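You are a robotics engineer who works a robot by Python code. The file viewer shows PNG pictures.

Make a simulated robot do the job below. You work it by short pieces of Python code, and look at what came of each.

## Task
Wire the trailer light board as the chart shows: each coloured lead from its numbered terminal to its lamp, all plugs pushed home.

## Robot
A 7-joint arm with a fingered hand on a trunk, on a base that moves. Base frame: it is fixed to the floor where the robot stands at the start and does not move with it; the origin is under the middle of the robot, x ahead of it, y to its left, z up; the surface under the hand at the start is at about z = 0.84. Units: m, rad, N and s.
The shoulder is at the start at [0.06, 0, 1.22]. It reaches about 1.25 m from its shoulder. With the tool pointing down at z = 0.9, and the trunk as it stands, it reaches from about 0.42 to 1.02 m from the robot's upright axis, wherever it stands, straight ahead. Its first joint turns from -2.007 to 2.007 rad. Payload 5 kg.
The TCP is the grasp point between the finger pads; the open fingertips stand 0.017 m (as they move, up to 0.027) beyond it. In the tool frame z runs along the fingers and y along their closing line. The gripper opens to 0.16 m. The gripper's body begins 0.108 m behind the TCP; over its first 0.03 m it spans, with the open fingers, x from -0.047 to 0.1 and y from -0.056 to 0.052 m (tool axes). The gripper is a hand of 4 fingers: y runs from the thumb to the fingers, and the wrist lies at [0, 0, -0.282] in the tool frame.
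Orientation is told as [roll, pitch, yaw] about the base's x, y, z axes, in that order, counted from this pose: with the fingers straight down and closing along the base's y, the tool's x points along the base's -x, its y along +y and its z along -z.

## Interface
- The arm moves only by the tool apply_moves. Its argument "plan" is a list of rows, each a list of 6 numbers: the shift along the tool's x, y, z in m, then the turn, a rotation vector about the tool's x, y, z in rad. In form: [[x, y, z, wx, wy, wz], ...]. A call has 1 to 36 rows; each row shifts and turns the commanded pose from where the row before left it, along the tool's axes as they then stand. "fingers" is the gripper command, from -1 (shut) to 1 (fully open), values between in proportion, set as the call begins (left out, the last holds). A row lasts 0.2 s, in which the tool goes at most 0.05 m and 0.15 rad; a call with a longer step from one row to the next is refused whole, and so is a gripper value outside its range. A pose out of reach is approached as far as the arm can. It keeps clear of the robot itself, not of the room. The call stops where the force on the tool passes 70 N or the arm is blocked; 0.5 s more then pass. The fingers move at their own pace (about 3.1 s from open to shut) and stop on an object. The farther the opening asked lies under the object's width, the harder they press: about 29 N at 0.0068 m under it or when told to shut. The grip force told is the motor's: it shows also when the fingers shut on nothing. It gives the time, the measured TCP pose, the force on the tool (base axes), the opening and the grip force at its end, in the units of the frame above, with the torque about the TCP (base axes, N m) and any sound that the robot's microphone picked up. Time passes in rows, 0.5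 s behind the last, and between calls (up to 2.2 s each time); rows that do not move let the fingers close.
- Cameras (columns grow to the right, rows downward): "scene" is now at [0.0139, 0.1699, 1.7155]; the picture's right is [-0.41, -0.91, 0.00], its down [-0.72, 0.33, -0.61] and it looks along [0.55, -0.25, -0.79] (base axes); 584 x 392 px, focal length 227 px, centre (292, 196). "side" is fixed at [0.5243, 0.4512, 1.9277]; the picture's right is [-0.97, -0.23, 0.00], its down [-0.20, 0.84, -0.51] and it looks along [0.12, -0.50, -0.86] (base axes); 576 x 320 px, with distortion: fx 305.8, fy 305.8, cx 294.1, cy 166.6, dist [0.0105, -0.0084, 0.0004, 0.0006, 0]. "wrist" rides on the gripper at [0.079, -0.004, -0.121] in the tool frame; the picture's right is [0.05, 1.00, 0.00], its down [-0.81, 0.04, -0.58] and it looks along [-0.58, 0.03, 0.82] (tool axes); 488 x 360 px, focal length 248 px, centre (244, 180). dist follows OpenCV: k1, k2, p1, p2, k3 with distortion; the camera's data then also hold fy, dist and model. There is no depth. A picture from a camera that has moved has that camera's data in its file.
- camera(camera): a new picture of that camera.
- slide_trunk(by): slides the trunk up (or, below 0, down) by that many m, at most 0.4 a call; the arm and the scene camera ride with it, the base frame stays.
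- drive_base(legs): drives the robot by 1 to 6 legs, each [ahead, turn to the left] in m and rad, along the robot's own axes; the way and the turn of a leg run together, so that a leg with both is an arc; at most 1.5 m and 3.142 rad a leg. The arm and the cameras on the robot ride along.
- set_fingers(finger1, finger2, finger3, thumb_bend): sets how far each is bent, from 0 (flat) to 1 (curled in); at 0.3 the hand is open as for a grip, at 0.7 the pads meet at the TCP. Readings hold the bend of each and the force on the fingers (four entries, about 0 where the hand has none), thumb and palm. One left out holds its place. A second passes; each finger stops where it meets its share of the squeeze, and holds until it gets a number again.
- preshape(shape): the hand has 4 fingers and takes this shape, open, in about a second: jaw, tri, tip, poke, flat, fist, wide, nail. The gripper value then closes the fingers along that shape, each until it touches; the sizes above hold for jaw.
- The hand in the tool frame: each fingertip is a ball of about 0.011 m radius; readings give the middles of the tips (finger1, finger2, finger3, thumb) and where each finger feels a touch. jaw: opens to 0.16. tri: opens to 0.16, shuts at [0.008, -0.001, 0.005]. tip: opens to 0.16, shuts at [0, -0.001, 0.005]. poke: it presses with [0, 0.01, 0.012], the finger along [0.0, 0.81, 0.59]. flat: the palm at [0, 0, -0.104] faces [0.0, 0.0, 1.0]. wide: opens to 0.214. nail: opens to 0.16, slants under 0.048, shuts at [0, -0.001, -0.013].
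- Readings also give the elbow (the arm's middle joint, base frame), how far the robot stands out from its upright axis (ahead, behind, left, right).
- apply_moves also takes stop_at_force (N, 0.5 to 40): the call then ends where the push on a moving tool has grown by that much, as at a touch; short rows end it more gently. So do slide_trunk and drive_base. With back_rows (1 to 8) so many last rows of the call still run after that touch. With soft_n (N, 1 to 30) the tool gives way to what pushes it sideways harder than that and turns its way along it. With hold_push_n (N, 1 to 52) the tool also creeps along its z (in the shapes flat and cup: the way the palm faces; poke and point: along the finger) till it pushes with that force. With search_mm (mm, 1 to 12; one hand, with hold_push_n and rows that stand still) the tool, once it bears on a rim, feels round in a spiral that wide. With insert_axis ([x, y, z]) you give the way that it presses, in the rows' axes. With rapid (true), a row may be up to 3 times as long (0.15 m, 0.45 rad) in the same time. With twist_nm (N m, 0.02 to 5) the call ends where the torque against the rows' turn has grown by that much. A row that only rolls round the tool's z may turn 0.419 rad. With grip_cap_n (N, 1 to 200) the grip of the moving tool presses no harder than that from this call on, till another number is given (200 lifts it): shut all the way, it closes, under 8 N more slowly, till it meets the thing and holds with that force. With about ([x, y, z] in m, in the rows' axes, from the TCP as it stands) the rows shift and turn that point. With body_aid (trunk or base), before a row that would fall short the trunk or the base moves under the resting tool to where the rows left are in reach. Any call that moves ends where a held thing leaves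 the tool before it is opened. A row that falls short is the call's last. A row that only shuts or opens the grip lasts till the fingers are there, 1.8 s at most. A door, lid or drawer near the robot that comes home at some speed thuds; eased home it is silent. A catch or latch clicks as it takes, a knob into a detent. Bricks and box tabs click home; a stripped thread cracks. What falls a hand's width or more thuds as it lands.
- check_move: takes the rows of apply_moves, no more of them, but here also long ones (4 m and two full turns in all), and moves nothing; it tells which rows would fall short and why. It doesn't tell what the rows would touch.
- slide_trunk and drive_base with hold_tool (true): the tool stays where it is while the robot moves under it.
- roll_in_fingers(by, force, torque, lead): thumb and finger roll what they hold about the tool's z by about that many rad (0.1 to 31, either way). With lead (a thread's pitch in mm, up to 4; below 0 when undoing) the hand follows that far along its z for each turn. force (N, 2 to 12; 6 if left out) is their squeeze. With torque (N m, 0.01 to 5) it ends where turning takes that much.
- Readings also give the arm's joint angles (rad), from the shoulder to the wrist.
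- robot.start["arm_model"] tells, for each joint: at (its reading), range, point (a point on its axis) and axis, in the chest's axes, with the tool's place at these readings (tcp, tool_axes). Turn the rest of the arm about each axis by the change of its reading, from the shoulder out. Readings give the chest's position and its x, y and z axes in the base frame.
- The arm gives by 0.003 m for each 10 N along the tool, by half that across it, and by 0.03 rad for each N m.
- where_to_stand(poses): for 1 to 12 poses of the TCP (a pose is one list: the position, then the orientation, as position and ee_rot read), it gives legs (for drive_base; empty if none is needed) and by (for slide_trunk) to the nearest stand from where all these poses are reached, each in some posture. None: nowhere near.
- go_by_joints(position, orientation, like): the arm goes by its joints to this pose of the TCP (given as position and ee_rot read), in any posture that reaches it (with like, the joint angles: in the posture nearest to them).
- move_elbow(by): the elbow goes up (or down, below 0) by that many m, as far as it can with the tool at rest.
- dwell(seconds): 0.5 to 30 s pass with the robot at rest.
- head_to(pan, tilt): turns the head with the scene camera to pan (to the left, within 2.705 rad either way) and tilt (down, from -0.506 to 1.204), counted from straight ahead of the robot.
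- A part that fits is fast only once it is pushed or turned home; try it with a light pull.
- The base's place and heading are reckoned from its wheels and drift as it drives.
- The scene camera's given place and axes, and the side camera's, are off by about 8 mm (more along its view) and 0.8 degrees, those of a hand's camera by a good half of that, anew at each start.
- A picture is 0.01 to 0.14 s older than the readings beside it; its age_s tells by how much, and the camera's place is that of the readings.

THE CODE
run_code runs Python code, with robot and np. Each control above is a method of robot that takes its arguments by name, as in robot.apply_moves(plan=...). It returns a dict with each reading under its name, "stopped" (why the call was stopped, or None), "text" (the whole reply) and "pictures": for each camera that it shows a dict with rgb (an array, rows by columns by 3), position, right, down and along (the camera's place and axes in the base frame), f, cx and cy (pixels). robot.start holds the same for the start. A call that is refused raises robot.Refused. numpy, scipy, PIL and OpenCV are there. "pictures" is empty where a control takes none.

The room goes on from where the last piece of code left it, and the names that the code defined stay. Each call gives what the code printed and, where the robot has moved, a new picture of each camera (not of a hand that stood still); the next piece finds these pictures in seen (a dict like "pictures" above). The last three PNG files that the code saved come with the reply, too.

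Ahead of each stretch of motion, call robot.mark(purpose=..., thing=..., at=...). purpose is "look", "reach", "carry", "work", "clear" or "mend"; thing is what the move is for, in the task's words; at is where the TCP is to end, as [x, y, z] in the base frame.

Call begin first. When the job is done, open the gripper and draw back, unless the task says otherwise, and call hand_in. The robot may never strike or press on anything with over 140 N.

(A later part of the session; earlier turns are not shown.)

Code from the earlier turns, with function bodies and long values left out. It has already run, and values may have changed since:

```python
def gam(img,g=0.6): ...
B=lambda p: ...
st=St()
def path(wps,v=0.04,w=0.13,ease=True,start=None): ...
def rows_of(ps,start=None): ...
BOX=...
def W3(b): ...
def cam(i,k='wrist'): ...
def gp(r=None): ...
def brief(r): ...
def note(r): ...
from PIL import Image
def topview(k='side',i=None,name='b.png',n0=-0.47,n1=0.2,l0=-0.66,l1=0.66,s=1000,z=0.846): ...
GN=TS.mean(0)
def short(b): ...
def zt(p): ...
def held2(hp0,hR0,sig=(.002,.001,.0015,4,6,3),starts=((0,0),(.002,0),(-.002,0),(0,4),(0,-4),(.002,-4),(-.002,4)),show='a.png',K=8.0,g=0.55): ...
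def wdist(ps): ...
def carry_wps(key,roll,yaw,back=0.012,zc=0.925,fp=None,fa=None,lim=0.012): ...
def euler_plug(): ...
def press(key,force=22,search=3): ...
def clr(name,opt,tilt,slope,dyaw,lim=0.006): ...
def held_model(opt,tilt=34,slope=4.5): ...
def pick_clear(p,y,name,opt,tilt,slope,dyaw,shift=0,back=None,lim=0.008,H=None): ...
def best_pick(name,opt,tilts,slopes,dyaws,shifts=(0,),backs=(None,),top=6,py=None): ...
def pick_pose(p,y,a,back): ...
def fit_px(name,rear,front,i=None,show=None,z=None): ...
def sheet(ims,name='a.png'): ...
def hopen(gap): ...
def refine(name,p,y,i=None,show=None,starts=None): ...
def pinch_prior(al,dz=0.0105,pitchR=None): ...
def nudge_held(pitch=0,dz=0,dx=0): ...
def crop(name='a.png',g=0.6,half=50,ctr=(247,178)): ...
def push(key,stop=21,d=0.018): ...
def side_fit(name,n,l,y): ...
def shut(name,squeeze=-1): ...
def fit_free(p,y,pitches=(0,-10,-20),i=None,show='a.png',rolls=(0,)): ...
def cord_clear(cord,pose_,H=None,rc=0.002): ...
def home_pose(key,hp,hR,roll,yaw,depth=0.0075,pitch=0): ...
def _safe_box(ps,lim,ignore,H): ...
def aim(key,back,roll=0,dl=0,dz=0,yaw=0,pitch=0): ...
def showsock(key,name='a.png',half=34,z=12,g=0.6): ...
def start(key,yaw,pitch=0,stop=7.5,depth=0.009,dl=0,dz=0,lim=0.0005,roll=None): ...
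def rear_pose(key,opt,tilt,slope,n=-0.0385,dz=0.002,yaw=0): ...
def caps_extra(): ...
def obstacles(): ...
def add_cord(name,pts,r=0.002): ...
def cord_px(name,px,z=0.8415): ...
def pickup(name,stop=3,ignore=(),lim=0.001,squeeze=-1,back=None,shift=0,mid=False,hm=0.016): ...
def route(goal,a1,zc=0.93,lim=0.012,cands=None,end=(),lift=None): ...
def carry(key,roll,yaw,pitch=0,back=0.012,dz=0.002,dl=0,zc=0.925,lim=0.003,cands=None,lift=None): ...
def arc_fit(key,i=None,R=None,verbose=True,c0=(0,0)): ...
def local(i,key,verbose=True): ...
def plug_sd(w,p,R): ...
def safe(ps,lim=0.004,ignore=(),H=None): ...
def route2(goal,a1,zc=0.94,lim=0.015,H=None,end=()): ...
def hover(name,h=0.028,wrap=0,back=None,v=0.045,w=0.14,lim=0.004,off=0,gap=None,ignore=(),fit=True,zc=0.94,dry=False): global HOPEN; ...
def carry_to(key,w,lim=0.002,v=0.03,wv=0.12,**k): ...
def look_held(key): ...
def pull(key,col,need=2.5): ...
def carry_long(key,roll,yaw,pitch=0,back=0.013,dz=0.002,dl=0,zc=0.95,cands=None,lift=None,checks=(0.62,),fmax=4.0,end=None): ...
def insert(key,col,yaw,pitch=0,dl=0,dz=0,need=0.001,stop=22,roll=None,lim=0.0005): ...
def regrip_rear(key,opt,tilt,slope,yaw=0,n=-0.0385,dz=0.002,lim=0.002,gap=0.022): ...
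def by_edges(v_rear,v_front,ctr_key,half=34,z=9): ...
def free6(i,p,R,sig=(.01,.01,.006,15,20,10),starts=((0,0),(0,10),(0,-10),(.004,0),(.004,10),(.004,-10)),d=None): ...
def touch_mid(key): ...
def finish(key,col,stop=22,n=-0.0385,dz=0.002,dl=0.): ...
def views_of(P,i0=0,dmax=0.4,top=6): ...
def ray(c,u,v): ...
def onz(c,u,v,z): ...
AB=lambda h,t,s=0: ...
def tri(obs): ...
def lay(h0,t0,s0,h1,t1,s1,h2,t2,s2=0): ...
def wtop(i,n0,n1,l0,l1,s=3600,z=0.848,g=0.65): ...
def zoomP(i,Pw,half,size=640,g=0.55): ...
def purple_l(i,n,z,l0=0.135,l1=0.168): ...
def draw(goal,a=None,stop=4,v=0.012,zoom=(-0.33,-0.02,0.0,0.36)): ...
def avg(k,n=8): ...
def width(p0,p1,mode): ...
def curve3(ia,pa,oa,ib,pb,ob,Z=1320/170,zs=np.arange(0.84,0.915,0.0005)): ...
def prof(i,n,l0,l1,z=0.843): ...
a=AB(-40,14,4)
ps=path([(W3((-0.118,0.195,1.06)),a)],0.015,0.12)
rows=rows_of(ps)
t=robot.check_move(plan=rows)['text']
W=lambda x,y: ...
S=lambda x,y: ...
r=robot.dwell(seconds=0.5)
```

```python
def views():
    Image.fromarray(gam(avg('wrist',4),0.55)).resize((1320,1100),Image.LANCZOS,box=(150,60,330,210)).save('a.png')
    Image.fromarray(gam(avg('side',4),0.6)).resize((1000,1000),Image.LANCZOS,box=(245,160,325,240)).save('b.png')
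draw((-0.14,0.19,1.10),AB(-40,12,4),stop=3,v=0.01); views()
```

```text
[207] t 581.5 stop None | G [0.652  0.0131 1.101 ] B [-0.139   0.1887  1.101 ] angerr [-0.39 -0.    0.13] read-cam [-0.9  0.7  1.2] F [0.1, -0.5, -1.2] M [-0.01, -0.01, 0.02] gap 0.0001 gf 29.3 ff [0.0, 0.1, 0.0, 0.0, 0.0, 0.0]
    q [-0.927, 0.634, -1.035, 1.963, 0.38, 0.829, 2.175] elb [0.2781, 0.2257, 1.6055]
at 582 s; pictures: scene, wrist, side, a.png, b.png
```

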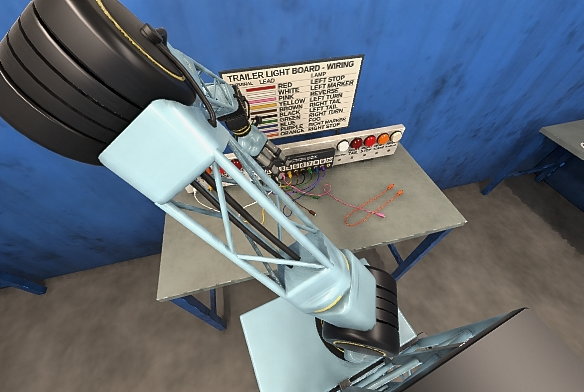

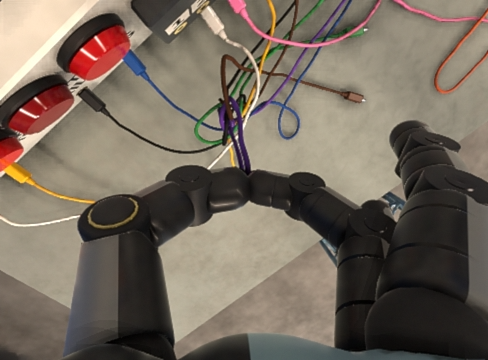

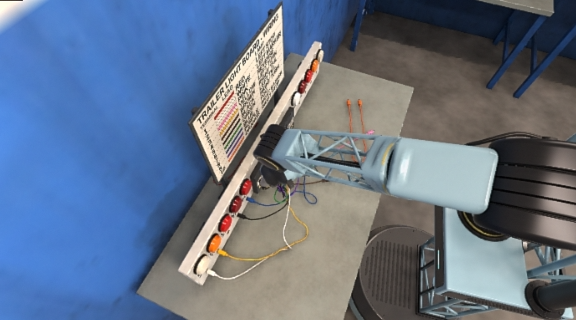

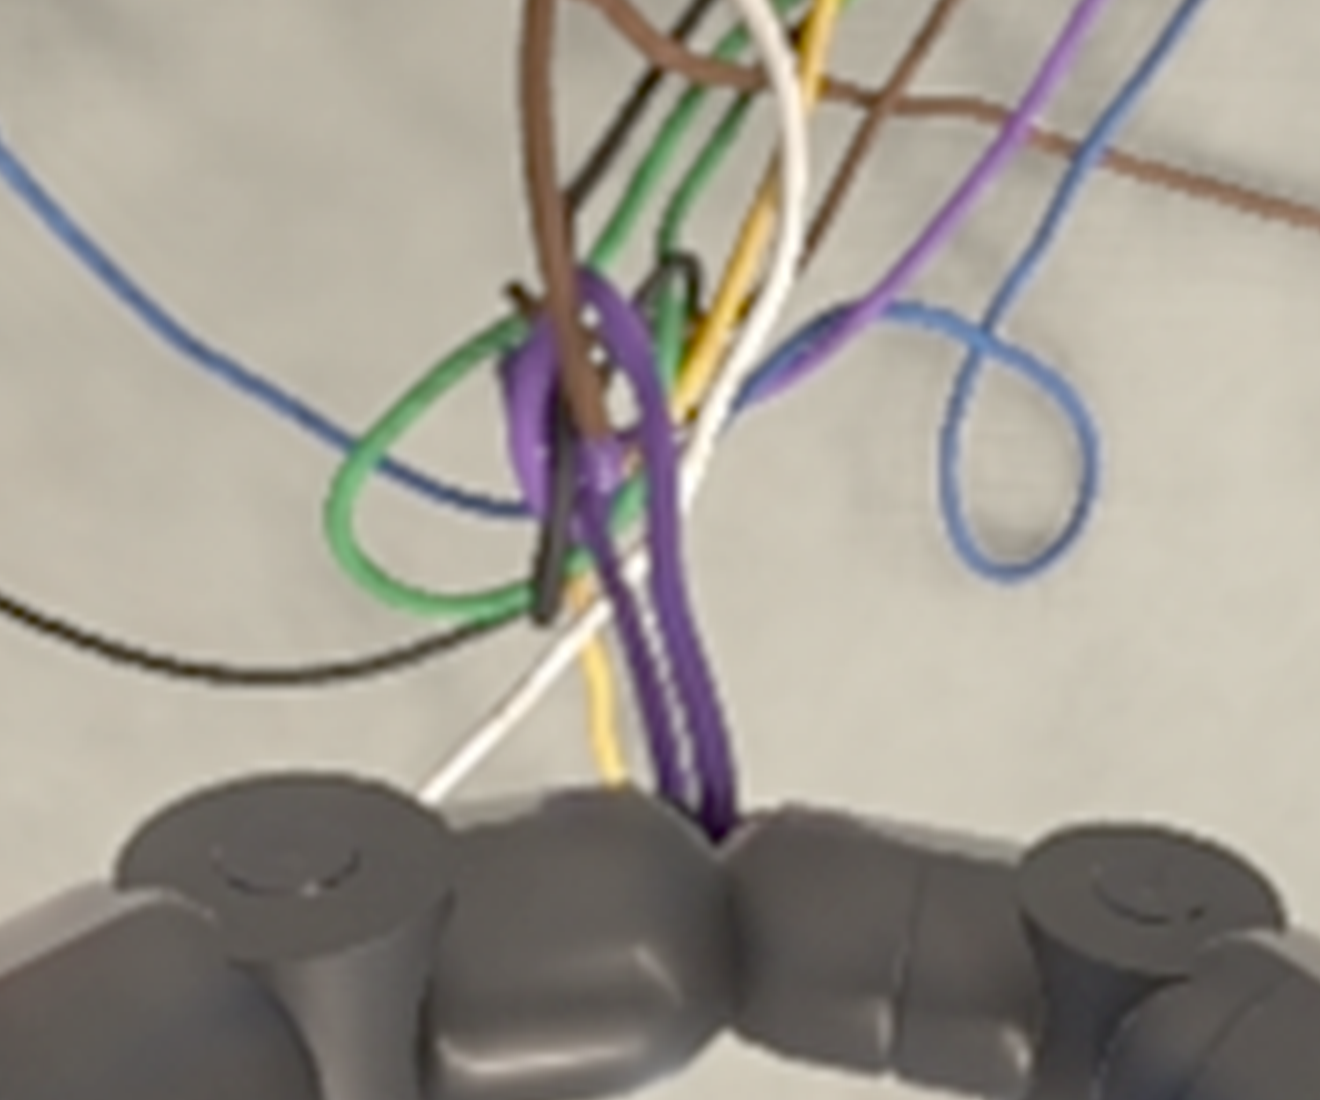

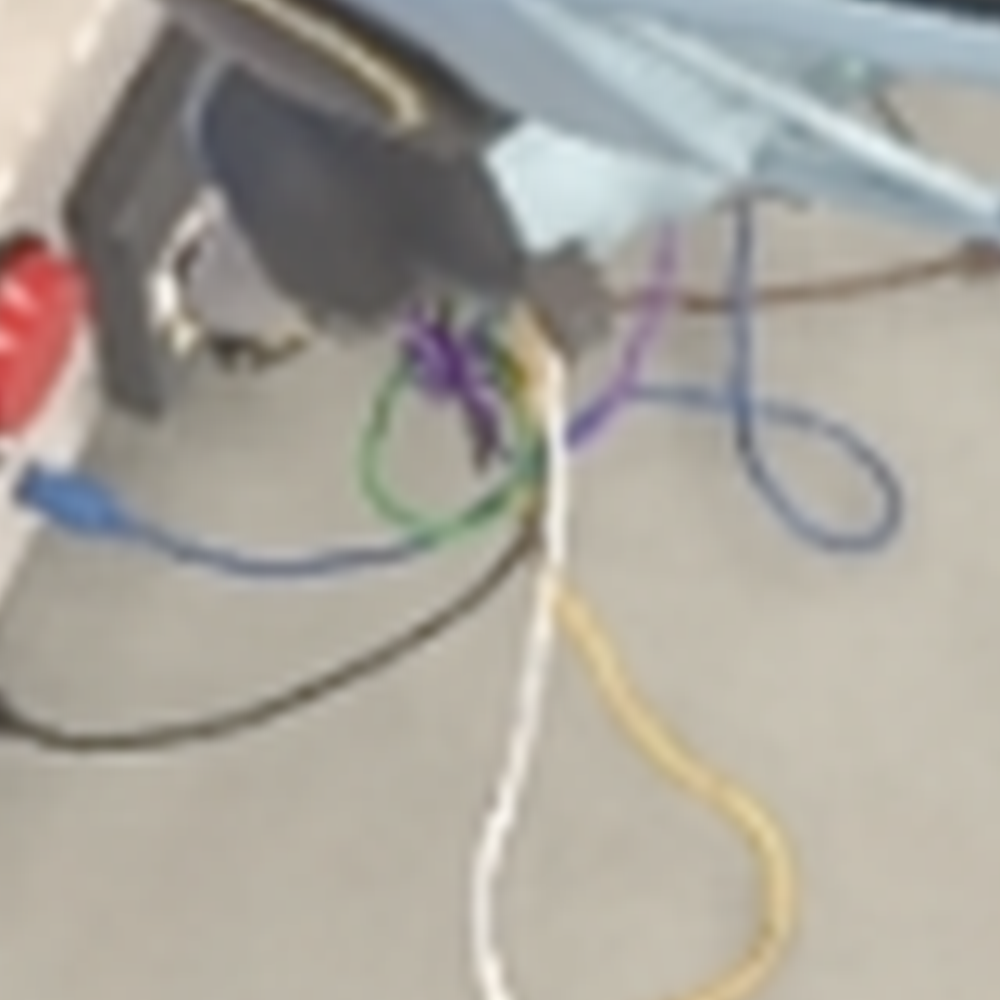

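```python
draw((-0.15,0.19,1.145),AB(-40,12,4),stop=3,v=0.01); views()
```

```text
[208] t 583.9 stop None | G [0.6429 0.0156 1.1459] B [-0.1483  0.1896  1.1459] angerr [ 0.18 -0.2   0.29] read-cam [-2.   1.5  0.4] F [-0.8, -0.1, -1.5] M [0.02, 0.01, 0.0] gap 0.0001 gf 29.2 ff [0.1, 0.0, 0.2, 0.0, 0.1, 0.1]
    q [-0.991, 0.567, -1.103, 1.957, 0.328, 0.894, 2.203] elb [0.2485, 0.2177, 1.626]
at 584 s; pictures: scene, wrist, side, a.png, b.png
```

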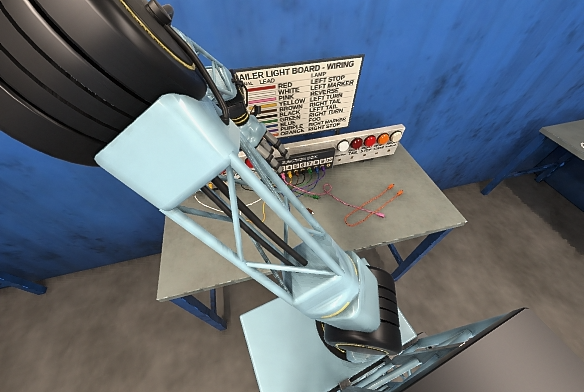

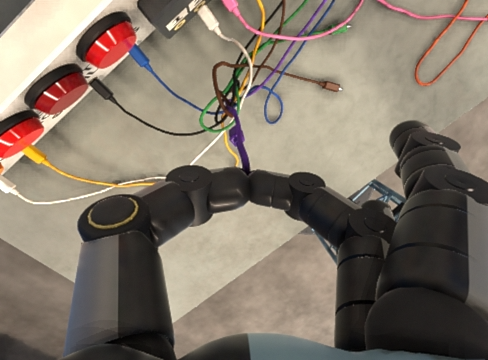

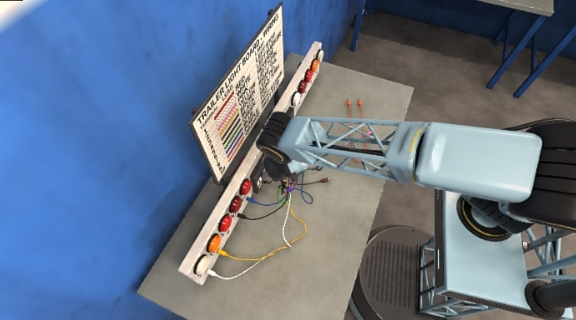

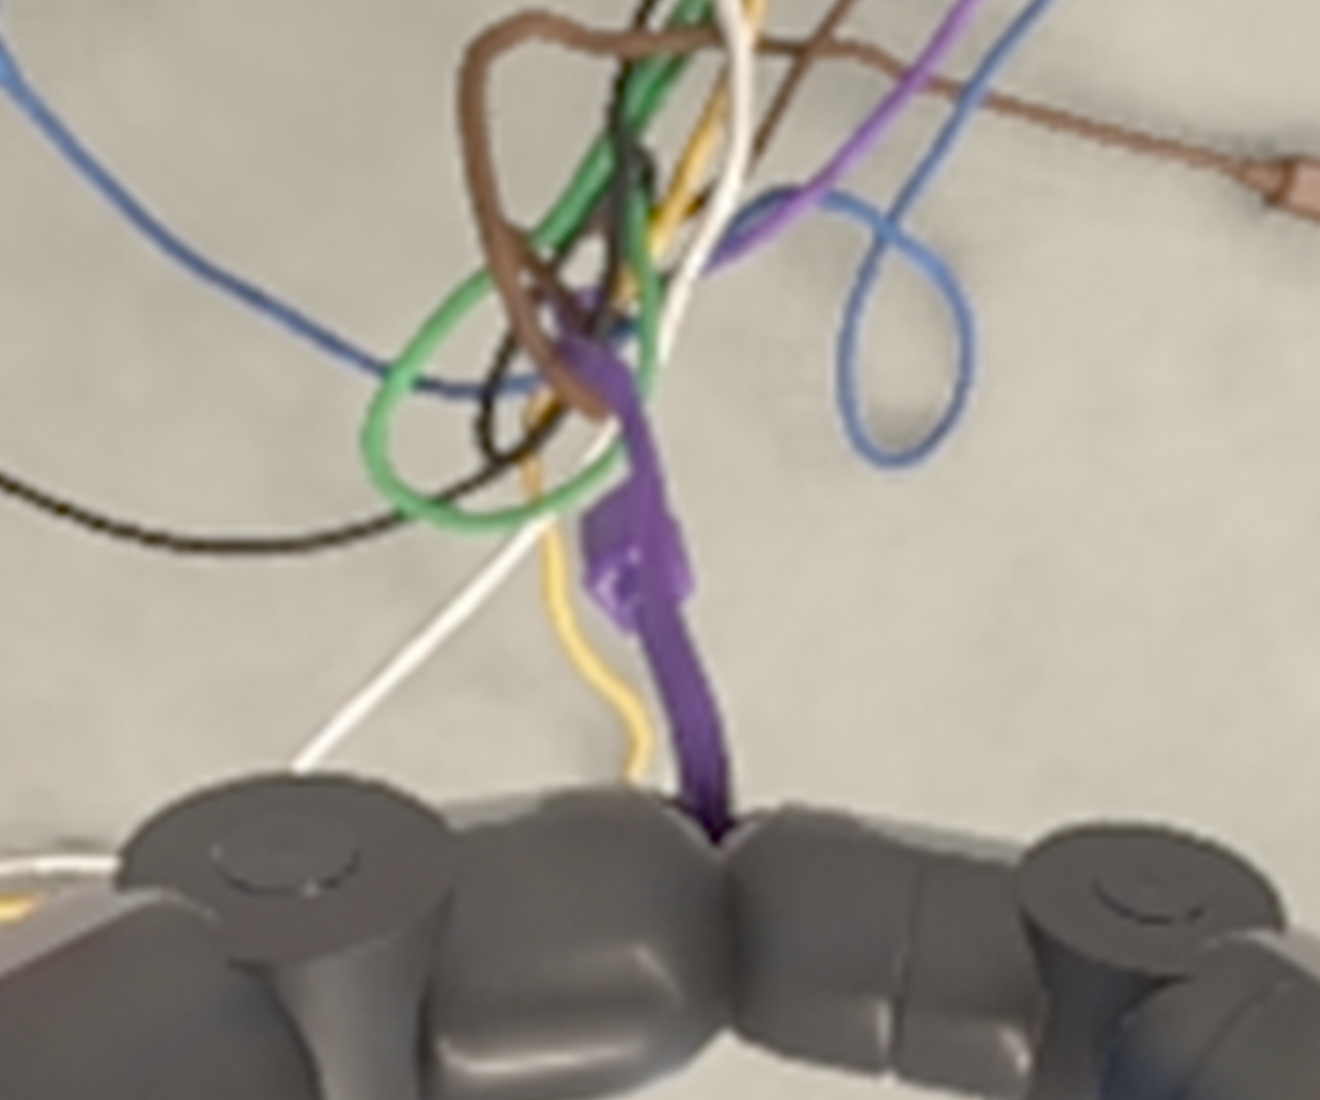

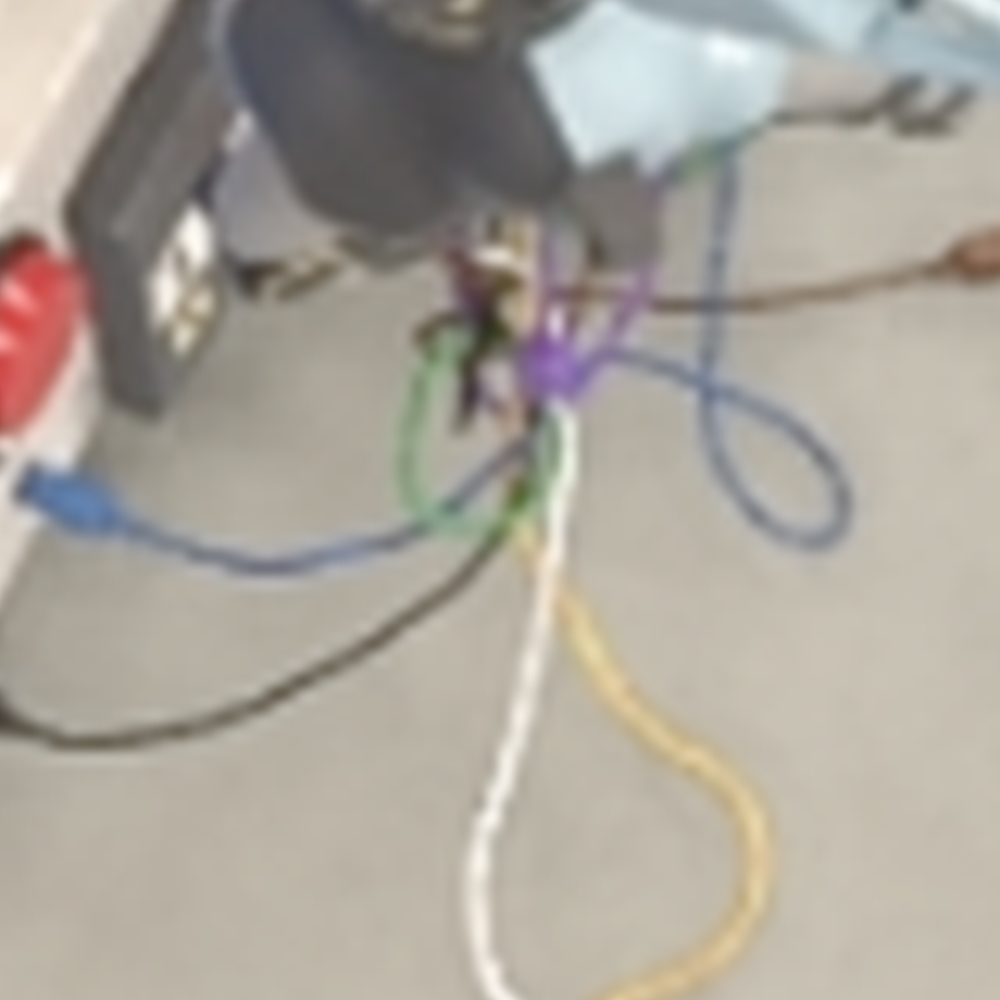

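```python
wps=[(W3((-0.075,0.178,1.095)),AB(-22,18,6)),(W3((-0.042,0.172,1.025)),AB(-15,20,8))]
ps=path(wps,0.015,0.08); rows=rows_of(ps); t=robot.check_move(plan=rows)['text']; bad=safe(ps,0.012); print(len(rows),short(bad),t[:60])
if not t.startswith('every') or min([v[0] for v in bad.values()]+[1])<0.004: raise SystemExit
robot.mark(purpose='carry',thing=st.thing,at=[float(x) for x in ps[-1][0]])
r=robot.apply_moves(plan=rows+[[0.]*6]); st.a=np.array(wps[-1][1]); note(r)
Image.fromarray(gam(avg('wrist',4),0.55)).resize((1320,1100),Image.LANCZOS,box=(140,110,356,290)).save('a.png')
Image.fromarray(gam(avg('side',4),0.6)).resize((1000,1000),Image.LANCZOS,box=(240,160,320,240)).save('b.png')
```

```text
14 {'th-lampsL': 1.2, 'th2-lampsL': -0.3} every row is in reach
fingertips at the last pose, as now be
Traceback (most recent call last):
  File "code267", line 3, in <module>
    if not t.startswith('every') or min([v[0] for v in bad.values()]+[1])<0.004: raise SystemExit
                                                                                 ^^^^^^^^^^^^^^^^
SystemExit
at 584 s; pictures: scene, wrist, side
```

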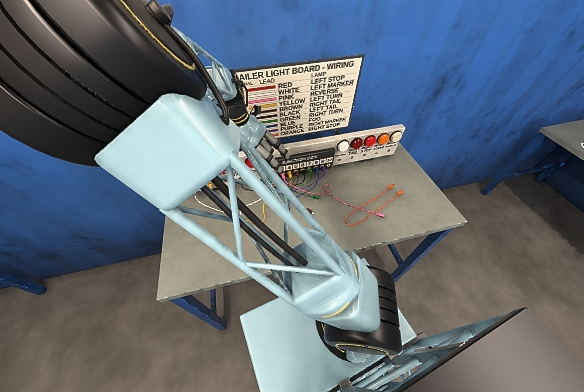

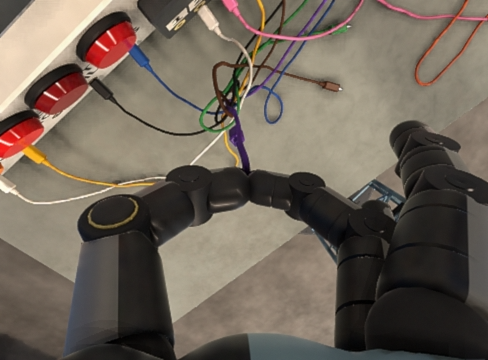

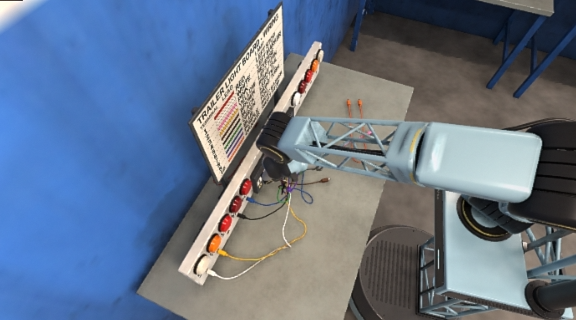

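```python
wps=[(W3((-0.08,0.178,1.095)),AB(-18,15,6)),(W3((-0.05,0.172,1.03)),AB(-7,17,8))]
ps=path(wps,0.015,0.08); rows=rows_of(ps); t=robot.check_move(plan=rows)['text']; bad=safe(ps,0.015); print(len(rows),short(bad),t[:60])
if not t.startswith('every') or min([v[0] for v in bad.values()]+[1])<0.005: raise SystemExit
robot.mark(purpose='carry',thing=st.thing,at=[float(x) for x in ps[-1][0]])
r=robot.apply_moves(plan=rows+[[0.]*6]); st.a=np.array(wps[-1][1]); note(r)
Image.fromarray(gam(avg('wrist',4),0.55)).resize((1320,1100),Image.LANCZOS,box=(140,90,356,270)).save('a.png')
Image.fromarray(gam(avg('side',4),0.6)).resize((1000,1000),Image.LANCZOS,box=(240,160,320,240)).save('b.png')
```

```text
13 {'th2-lampsL': 12.9, 'th-lampsL': 14.4} every row is in reach
fingertips at the last pose, as now be
[209] t 587.1 stop None | G [ 0.735  -0.0168  1.0293] B [-0.0521  0.1735  1.0293] angerr [ 0.   -0.06 -0.27] read-cam [-1.1  1.2 -0.5] F [-0.4, 0.1, -0.1] M [0.05, 0.03, -0.01] gap 0.0001 gf 28.4 ff [0.1, 0.1, 0.0, 0.1, 0.0, 0.1]
    q [-0.681, 0.7, -0.771, 1.922, 0.344, 0.494, 1.662] elb [0.3466, 0.1932, 1.5801]
at 587 s; pictures: scene, wrist, side, a.png, b.png
```

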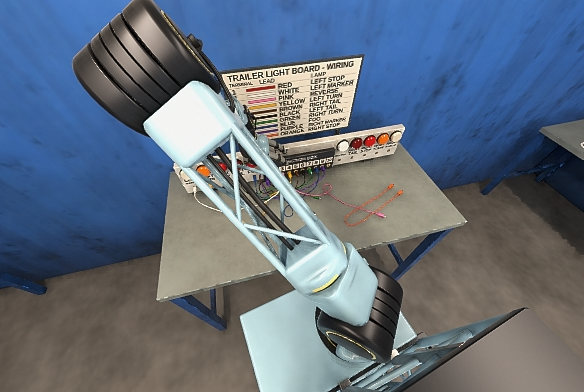

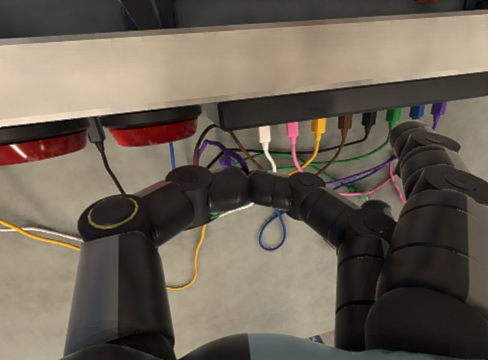

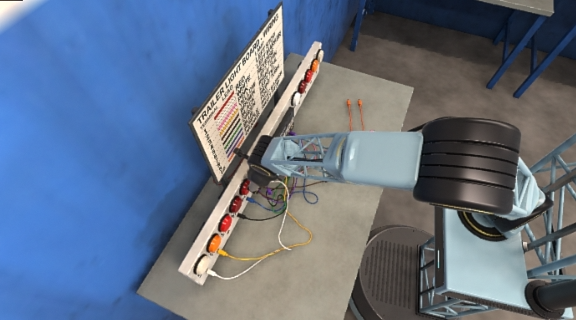

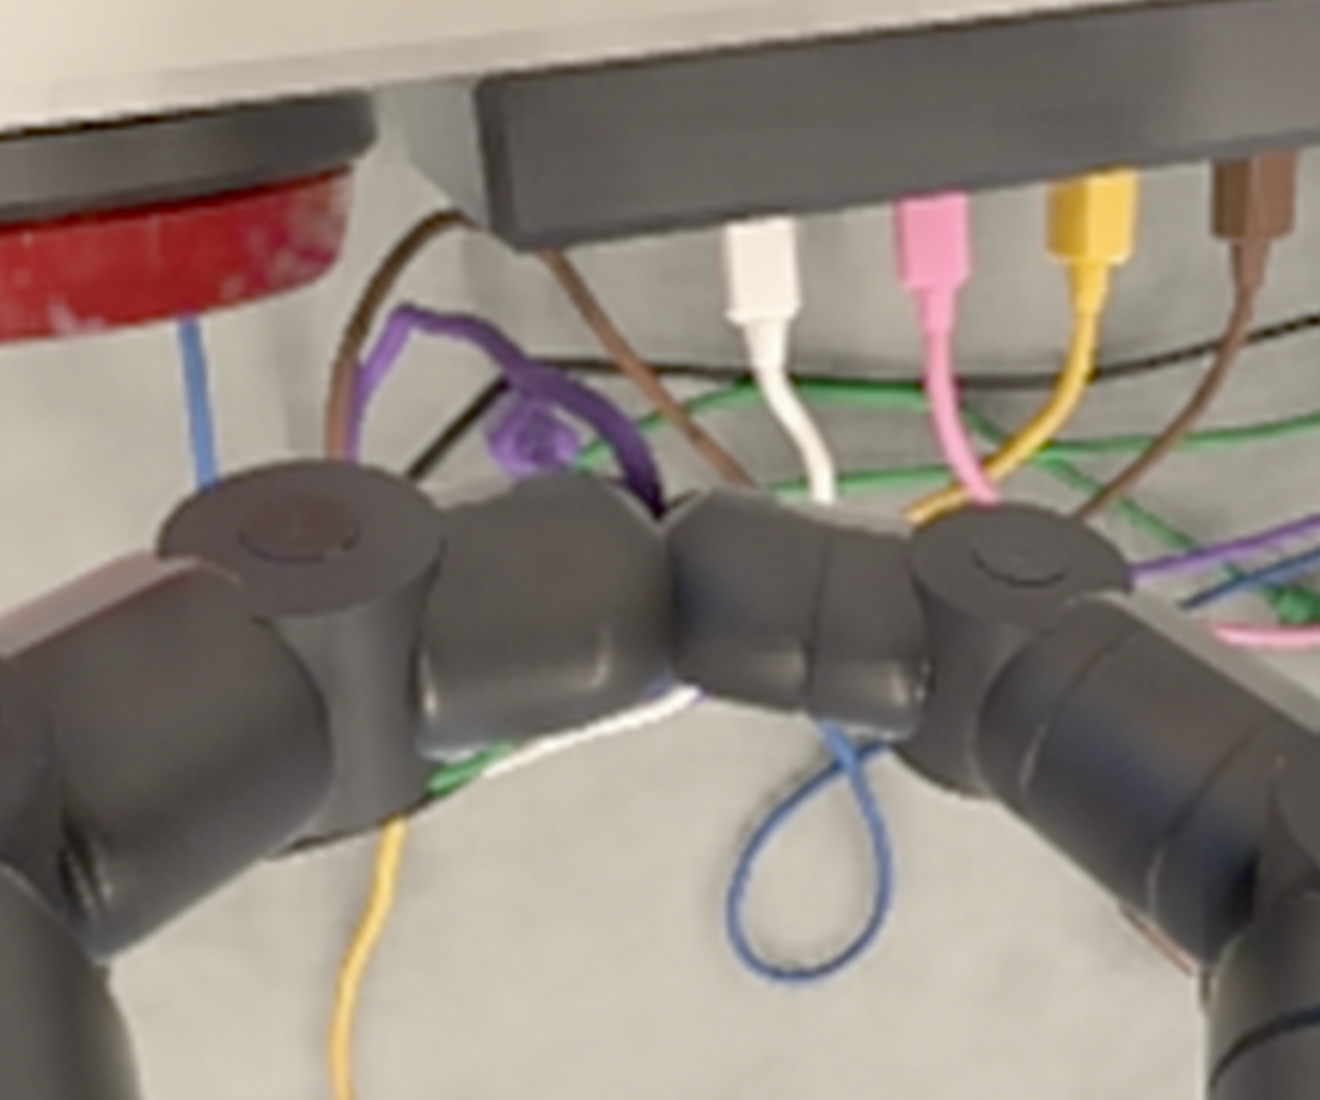

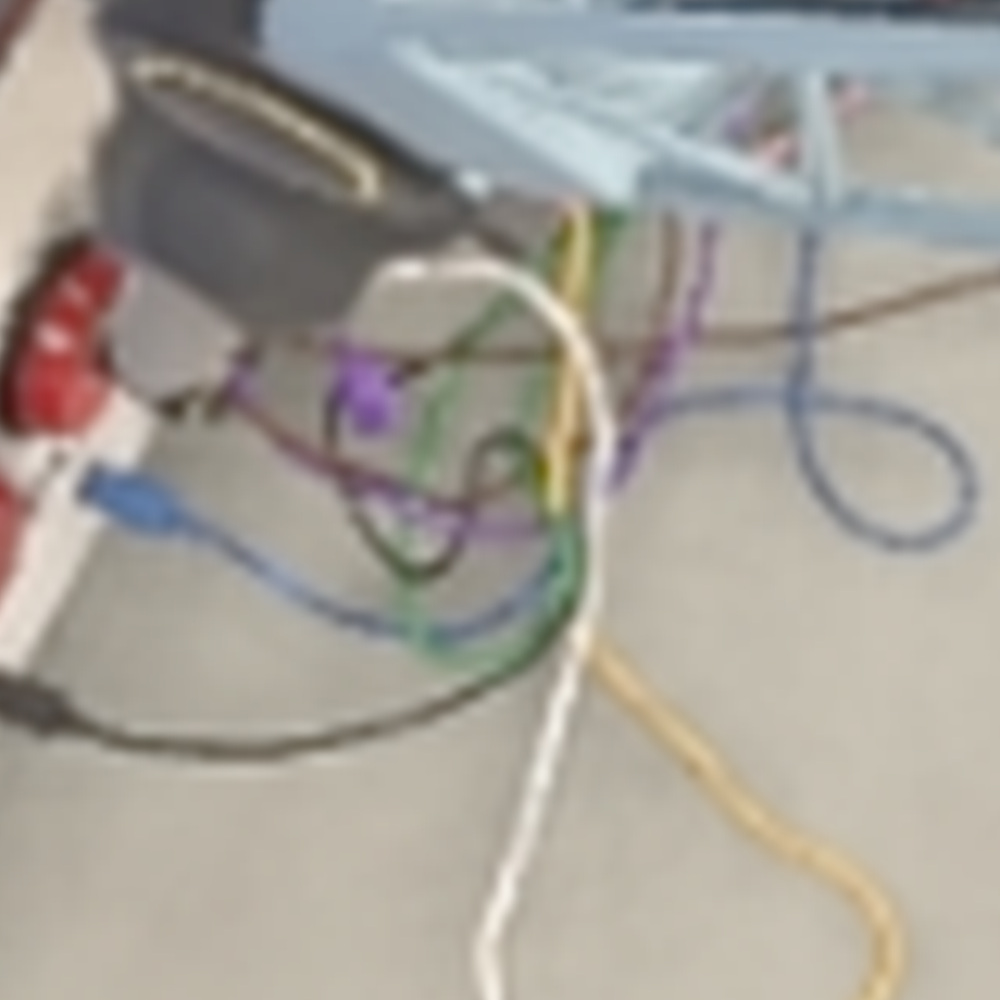

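```python
wps=[(W3((-0.043,0.186,1.005)),AB(-1,20,6)),(W3((-0.044,0.192,0.972)),AB(-2,24,5)),(W3((-0.055,0.225,0.945)),AB(-6,33,4)),(W3((-0.07,0.262,0.915)),AB(-10,36,5))]
ps=path(wps,0.012,0.08); rows=rows_of(ps); t=robot.check_move(plan=rows)['text']; bad=safe(ps,0.012); print(len(rows),short(bad),t[:60])
if not t.startswith('every') or min([v[0] for v in bad.values()]+[1])<0.003: raise SystemExit
robot.mark(purpose='carry',thing=st.thing,at=[float(x) for x in ps[-1][0]])
r=robot.apply_moves(plan=rows+[[0.]*6]); st.a=np.array(wps[-1][1]); note(r)
Image.fromarray(gam(avg('wrist',4),0.55)).resize((1320,1100),Image.LANCZOS,box=(200,70,440,270)).save('a.png')
Image.fromarray(gam(avg('side',4),0.6)).resize((1000,1000),Image.LANCZOS,box=(240,160,320,240)).save('b.png')
```

```text
15 {'f1-board': 3.4, 'th-lampsL': 9.3, 'th2-lampsL': 8.6, 'f1-jbox': -14.6, 'f2-jbox': 10.5} every row is in reach
fingertips at the last pose, as now be
Traceback (most recent call last):
  File "code269", line 3, in <module>
    if not t.startswith('every') or min([v[0] for v in bad.values()]+[1])<0.003: raise SystemExit
                                                                                 ^^^^^^^^^^^^^^^^
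SystemExit
at 587 s; pictures: scene, wrist, side
```

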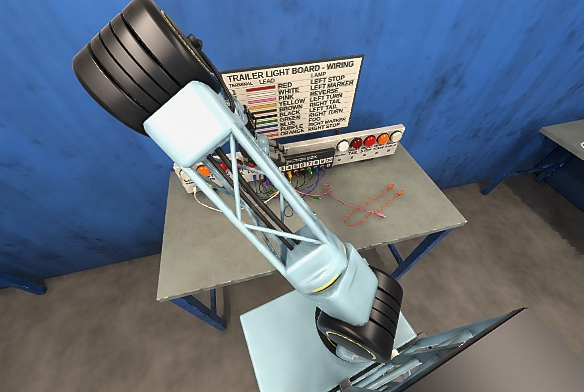

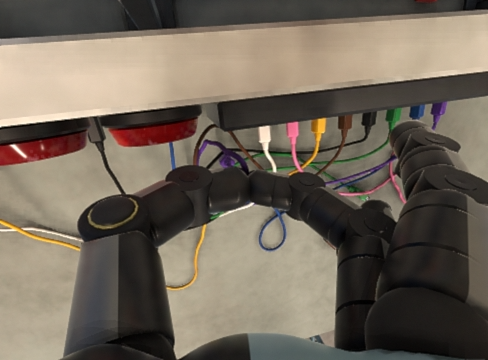

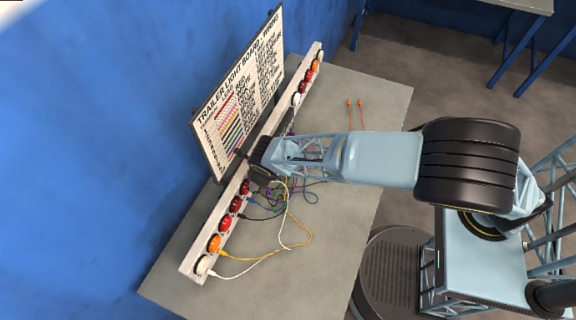

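```python
import inspect
print(B(st.r['position']), st.a)
topview()
```

```text
<lambda> (h, t, s=0)
[-0.0503  0.1696  1.0172] [-197.1917  -17.        9.169     3.    ]
at 587 s; pictures: b.png
```

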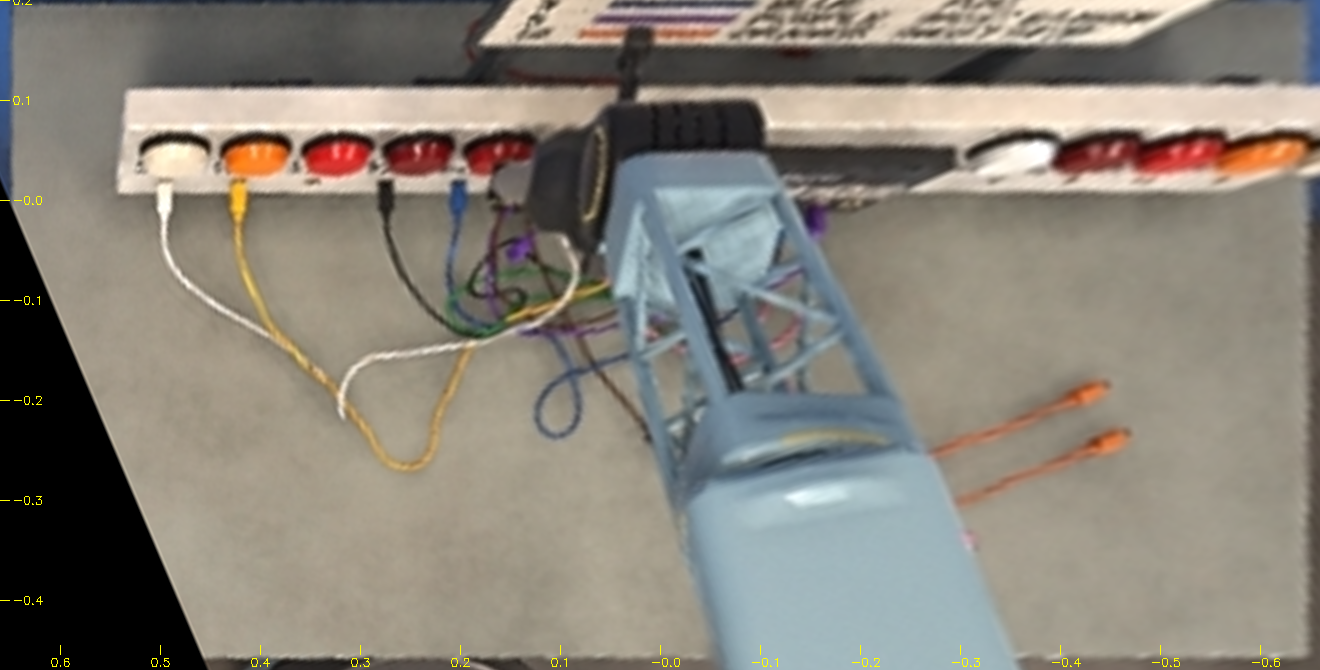

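```python
Image.fromarray(gam(avg('wrist',3),0.6)).resize((1464,1080),Image.LANCZOS).save('a.png')
Image.fromarray(gam(avg('side',4),0.7)).resize((1400,1050),Image.LANCZOS,box=(190,140,390,290)).save('b.png')
Image.fromarray(gam(avg('scene',4),0.7)).resize((1400,940),Image.LANCZOS).save('c.png')
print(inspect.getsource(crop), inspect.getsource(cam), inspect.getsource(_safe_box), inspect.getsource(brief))
```

```text
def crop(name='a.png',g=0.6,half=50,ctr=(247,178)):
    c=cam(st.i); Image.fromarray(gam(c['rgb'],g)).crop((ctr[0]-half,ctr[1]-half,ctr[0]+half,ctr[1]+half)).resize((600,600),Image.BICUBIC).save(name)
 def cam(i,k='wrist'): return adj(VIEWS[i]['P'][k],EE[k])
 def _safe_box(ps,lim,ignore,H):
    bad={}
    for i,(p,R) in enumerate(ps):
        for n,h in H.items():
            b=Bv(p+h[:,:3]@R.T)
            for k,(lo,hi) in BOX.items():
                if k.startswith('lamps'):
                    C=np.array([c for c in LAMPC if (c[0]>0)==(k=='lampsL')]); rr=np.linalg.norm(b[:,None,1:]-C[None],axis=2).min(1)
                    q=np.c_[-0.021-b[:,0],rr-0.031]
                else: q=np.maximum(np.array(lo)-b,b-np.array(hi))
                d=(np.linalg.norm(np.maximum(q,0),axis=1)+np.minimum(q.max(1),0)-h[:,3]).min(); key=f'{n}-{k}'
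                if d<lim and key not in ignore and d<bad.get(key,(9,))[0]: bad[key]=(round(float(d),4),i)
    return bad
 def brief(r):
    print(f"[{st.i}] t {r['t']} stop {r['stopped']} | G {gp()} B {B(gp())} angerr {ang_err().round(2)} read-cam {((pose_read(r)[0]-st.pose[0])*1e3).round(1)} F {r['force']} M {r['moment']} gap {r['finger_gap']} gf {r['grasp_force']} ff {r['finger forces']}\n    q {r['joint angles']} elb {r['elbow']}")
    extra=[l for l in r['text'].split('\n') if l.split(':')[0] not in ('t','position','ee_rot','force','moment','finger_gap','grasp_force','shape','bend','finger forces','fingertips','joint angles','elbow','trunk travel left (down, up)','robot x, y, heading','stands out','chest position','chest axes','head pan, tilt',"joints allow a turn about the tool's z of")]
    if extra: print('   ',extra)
at 587 s; pictures: a.png, b.png, c.png
```

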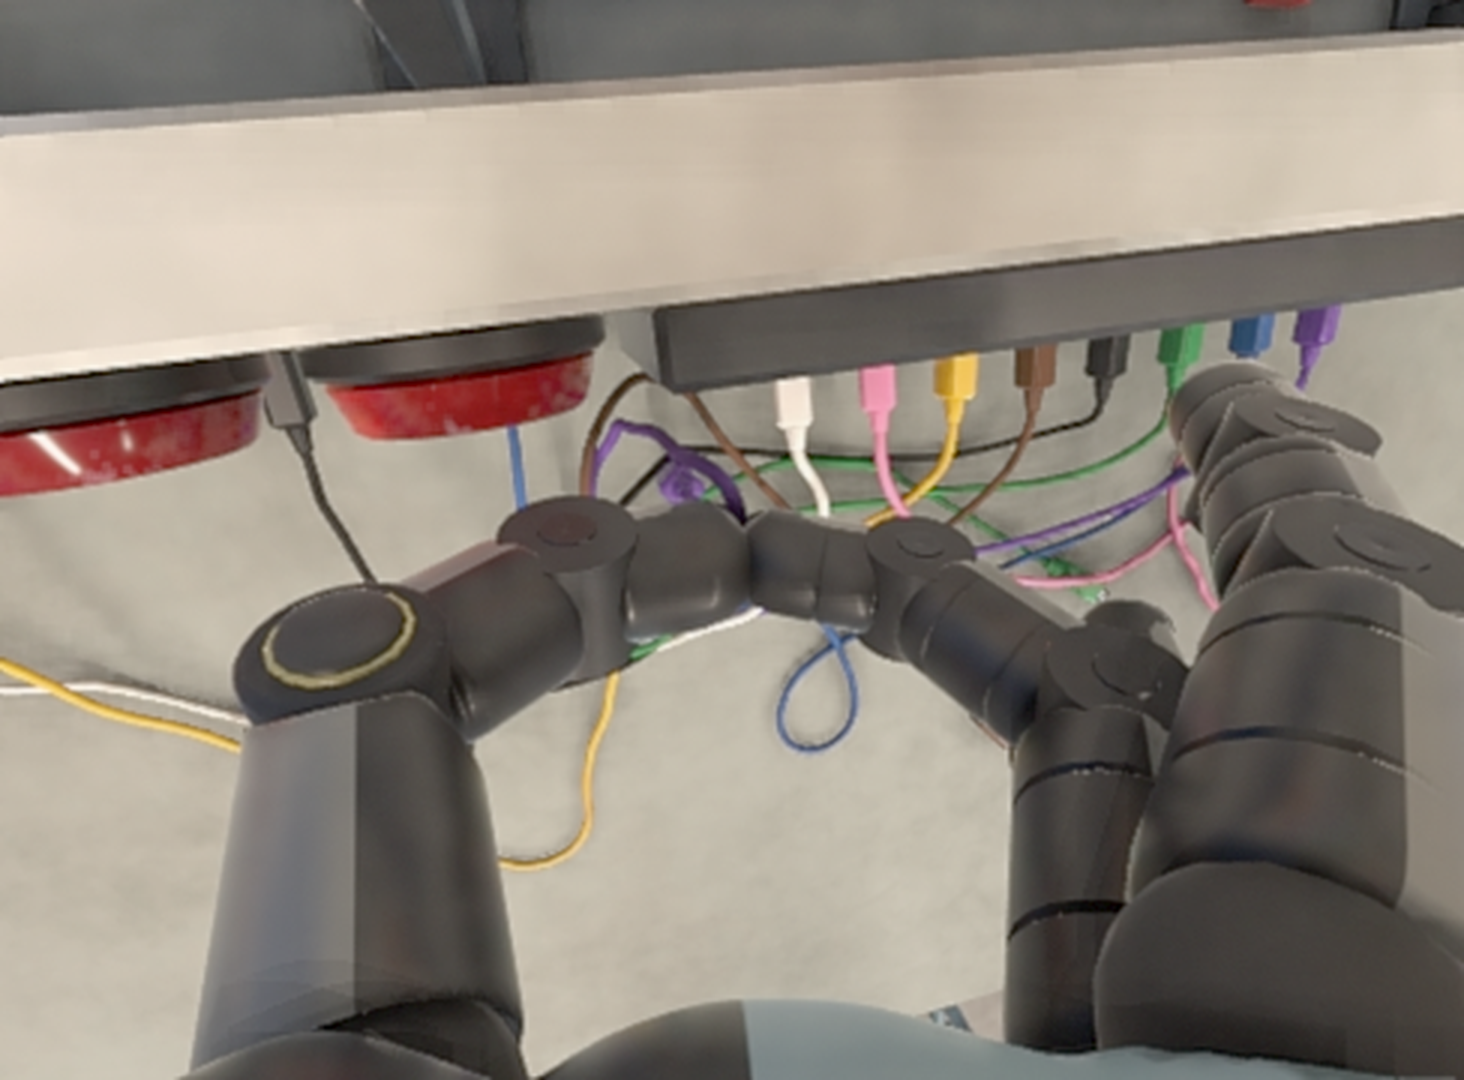

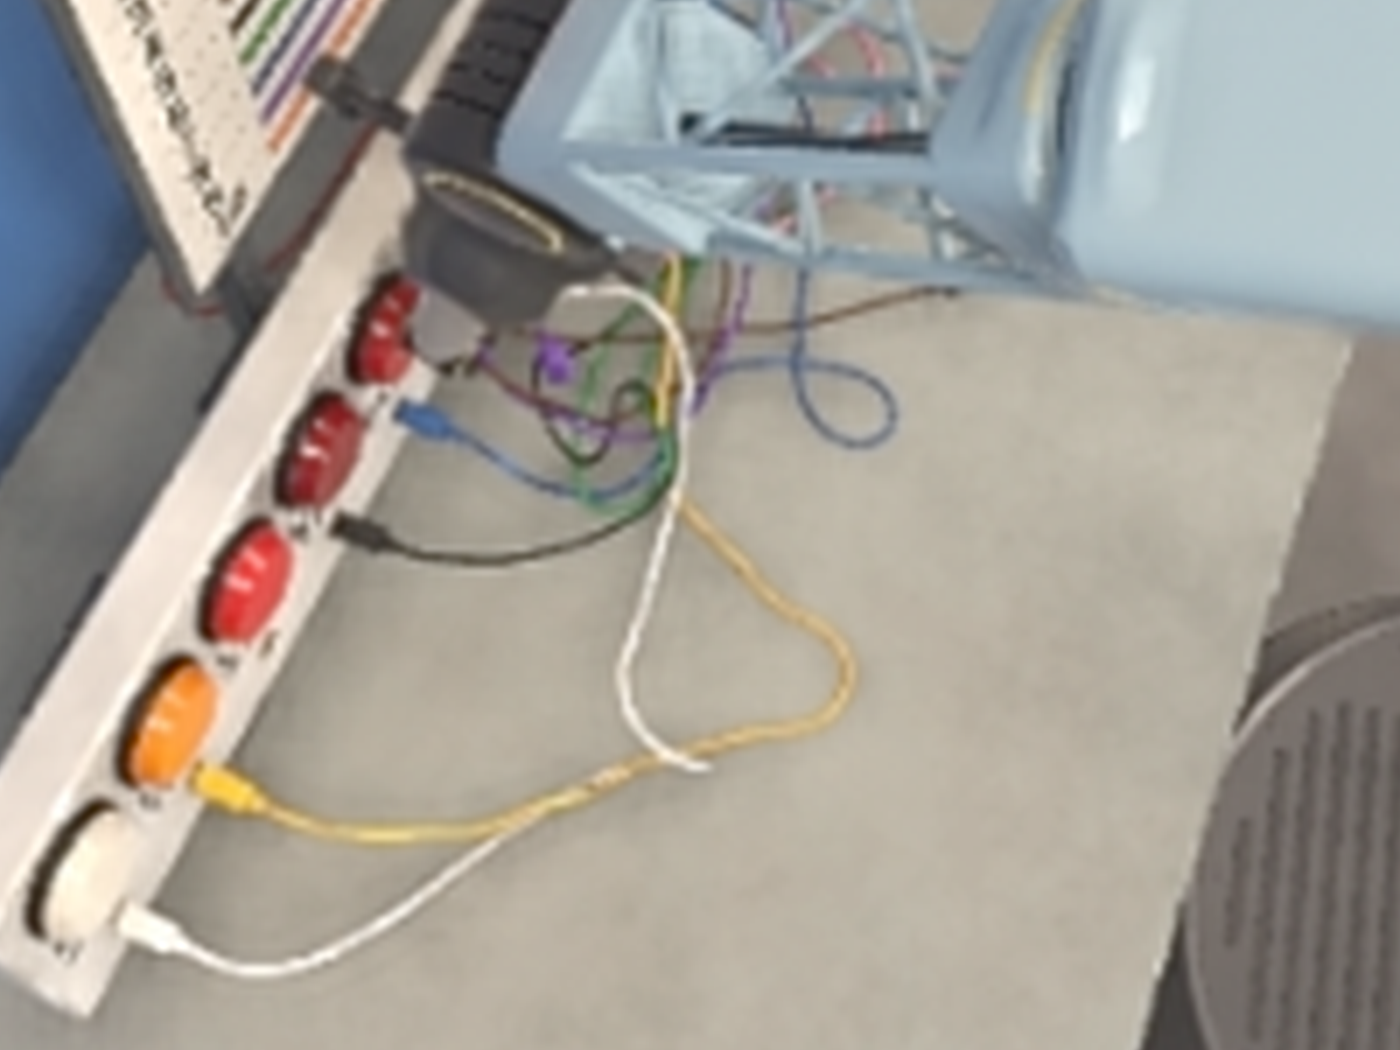

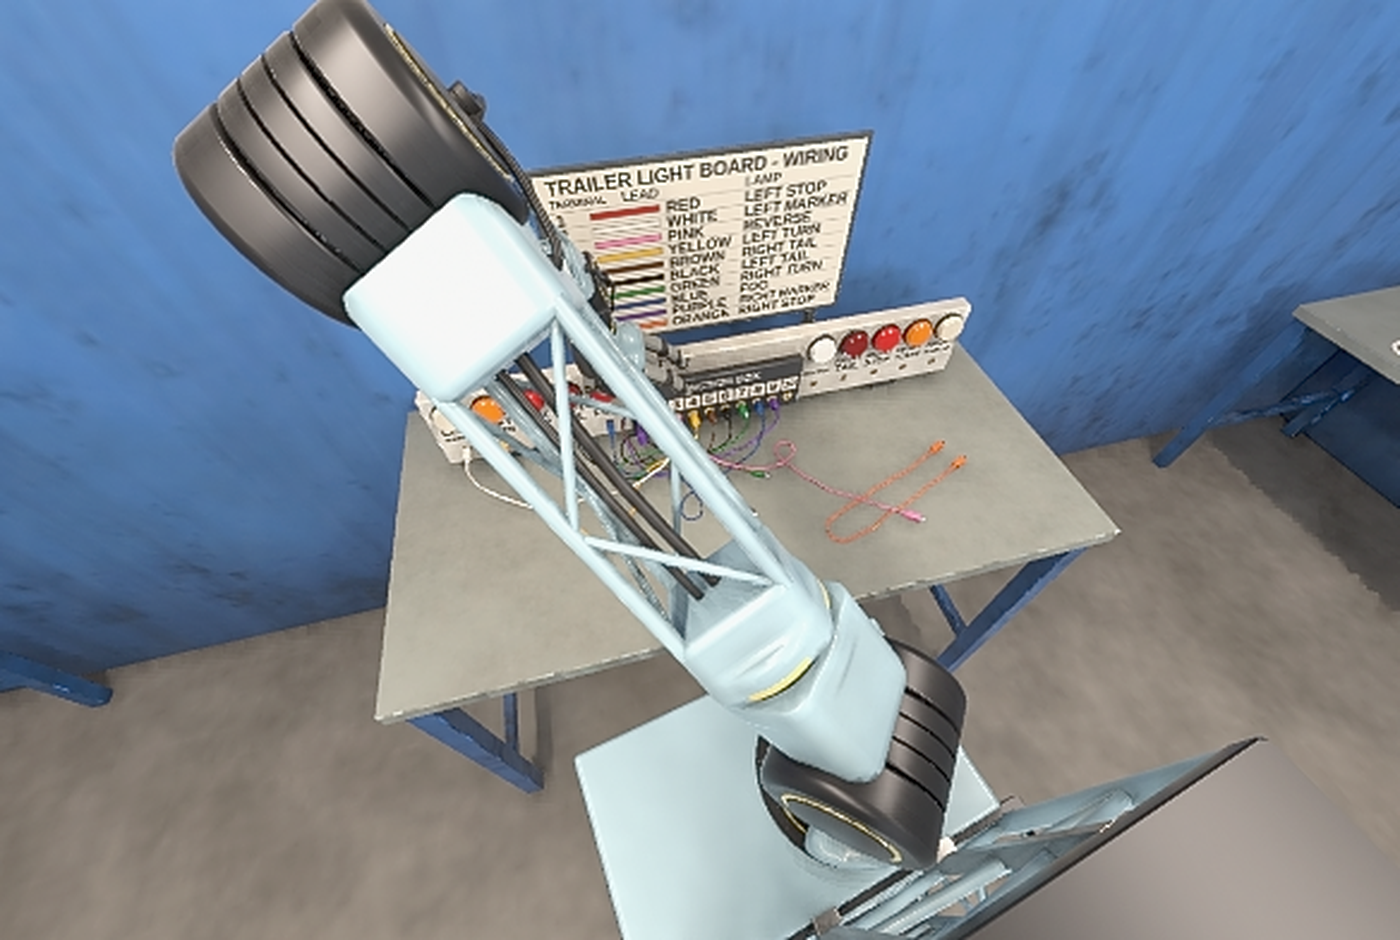

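```python
Image.fromarray(gam(avg('wrist',6),0.55)).resize((1400,1000),Image.LANCZOS,box=(165,110,305,210)).save('a.png')
Image.fromarray(gam(avg('side',8),0.6)).resize((1200,1200),Image.LANCZOS,box=(245,165,305,225)).save('b.png')
print(st.G,GN,st.r['bend'],st.r['fingertips'],B(gp()),BOX)
```

```text
[ 0.     -0.0018 -0.0128] [ 0.     -0.0018 -0.0128] [0.27, 0.75, 0.27, 0.84] [[0.0293, 0.0944, 0.0045], [0.0003, 0.0073, -0.0102], [-0.0301, 0.0939, 0.0038], [0.0005, -0.0106, -0.0132]] [-0.0521  0.1735  1.0293] {'board': ([0, -0.545, 0.859], [0.032, 0.545, 1.028]), 'jbox': ([-0.022, -0.177, 0.87], [0, 0.177, 0.988]), 'lampsL': ([-0.021, 0.19, 0.963], [0, 0.532, 1.024]), 'lampsR': ([-0.021, -0.532, 0.963], [0, -0.19, 1.024]), 'chart': ([0.055, -0.272, 1.03], [0.075, 0.272, 1.365]), 'postL': ([0.065, 0.195, 0.82], [0.095, 0.235, 1.33]), 'postR': ([0.065, -0.235, 0.82], [0.095, -0.195, 1.33]), 'wall': ([0.2, -3, 0], [1, 3, 3]), 'table': ([-0.462, -0.652, 0.79], [0.2, 0.652, 0.84])}
at 587 s; pictures: a.png, b.png
```

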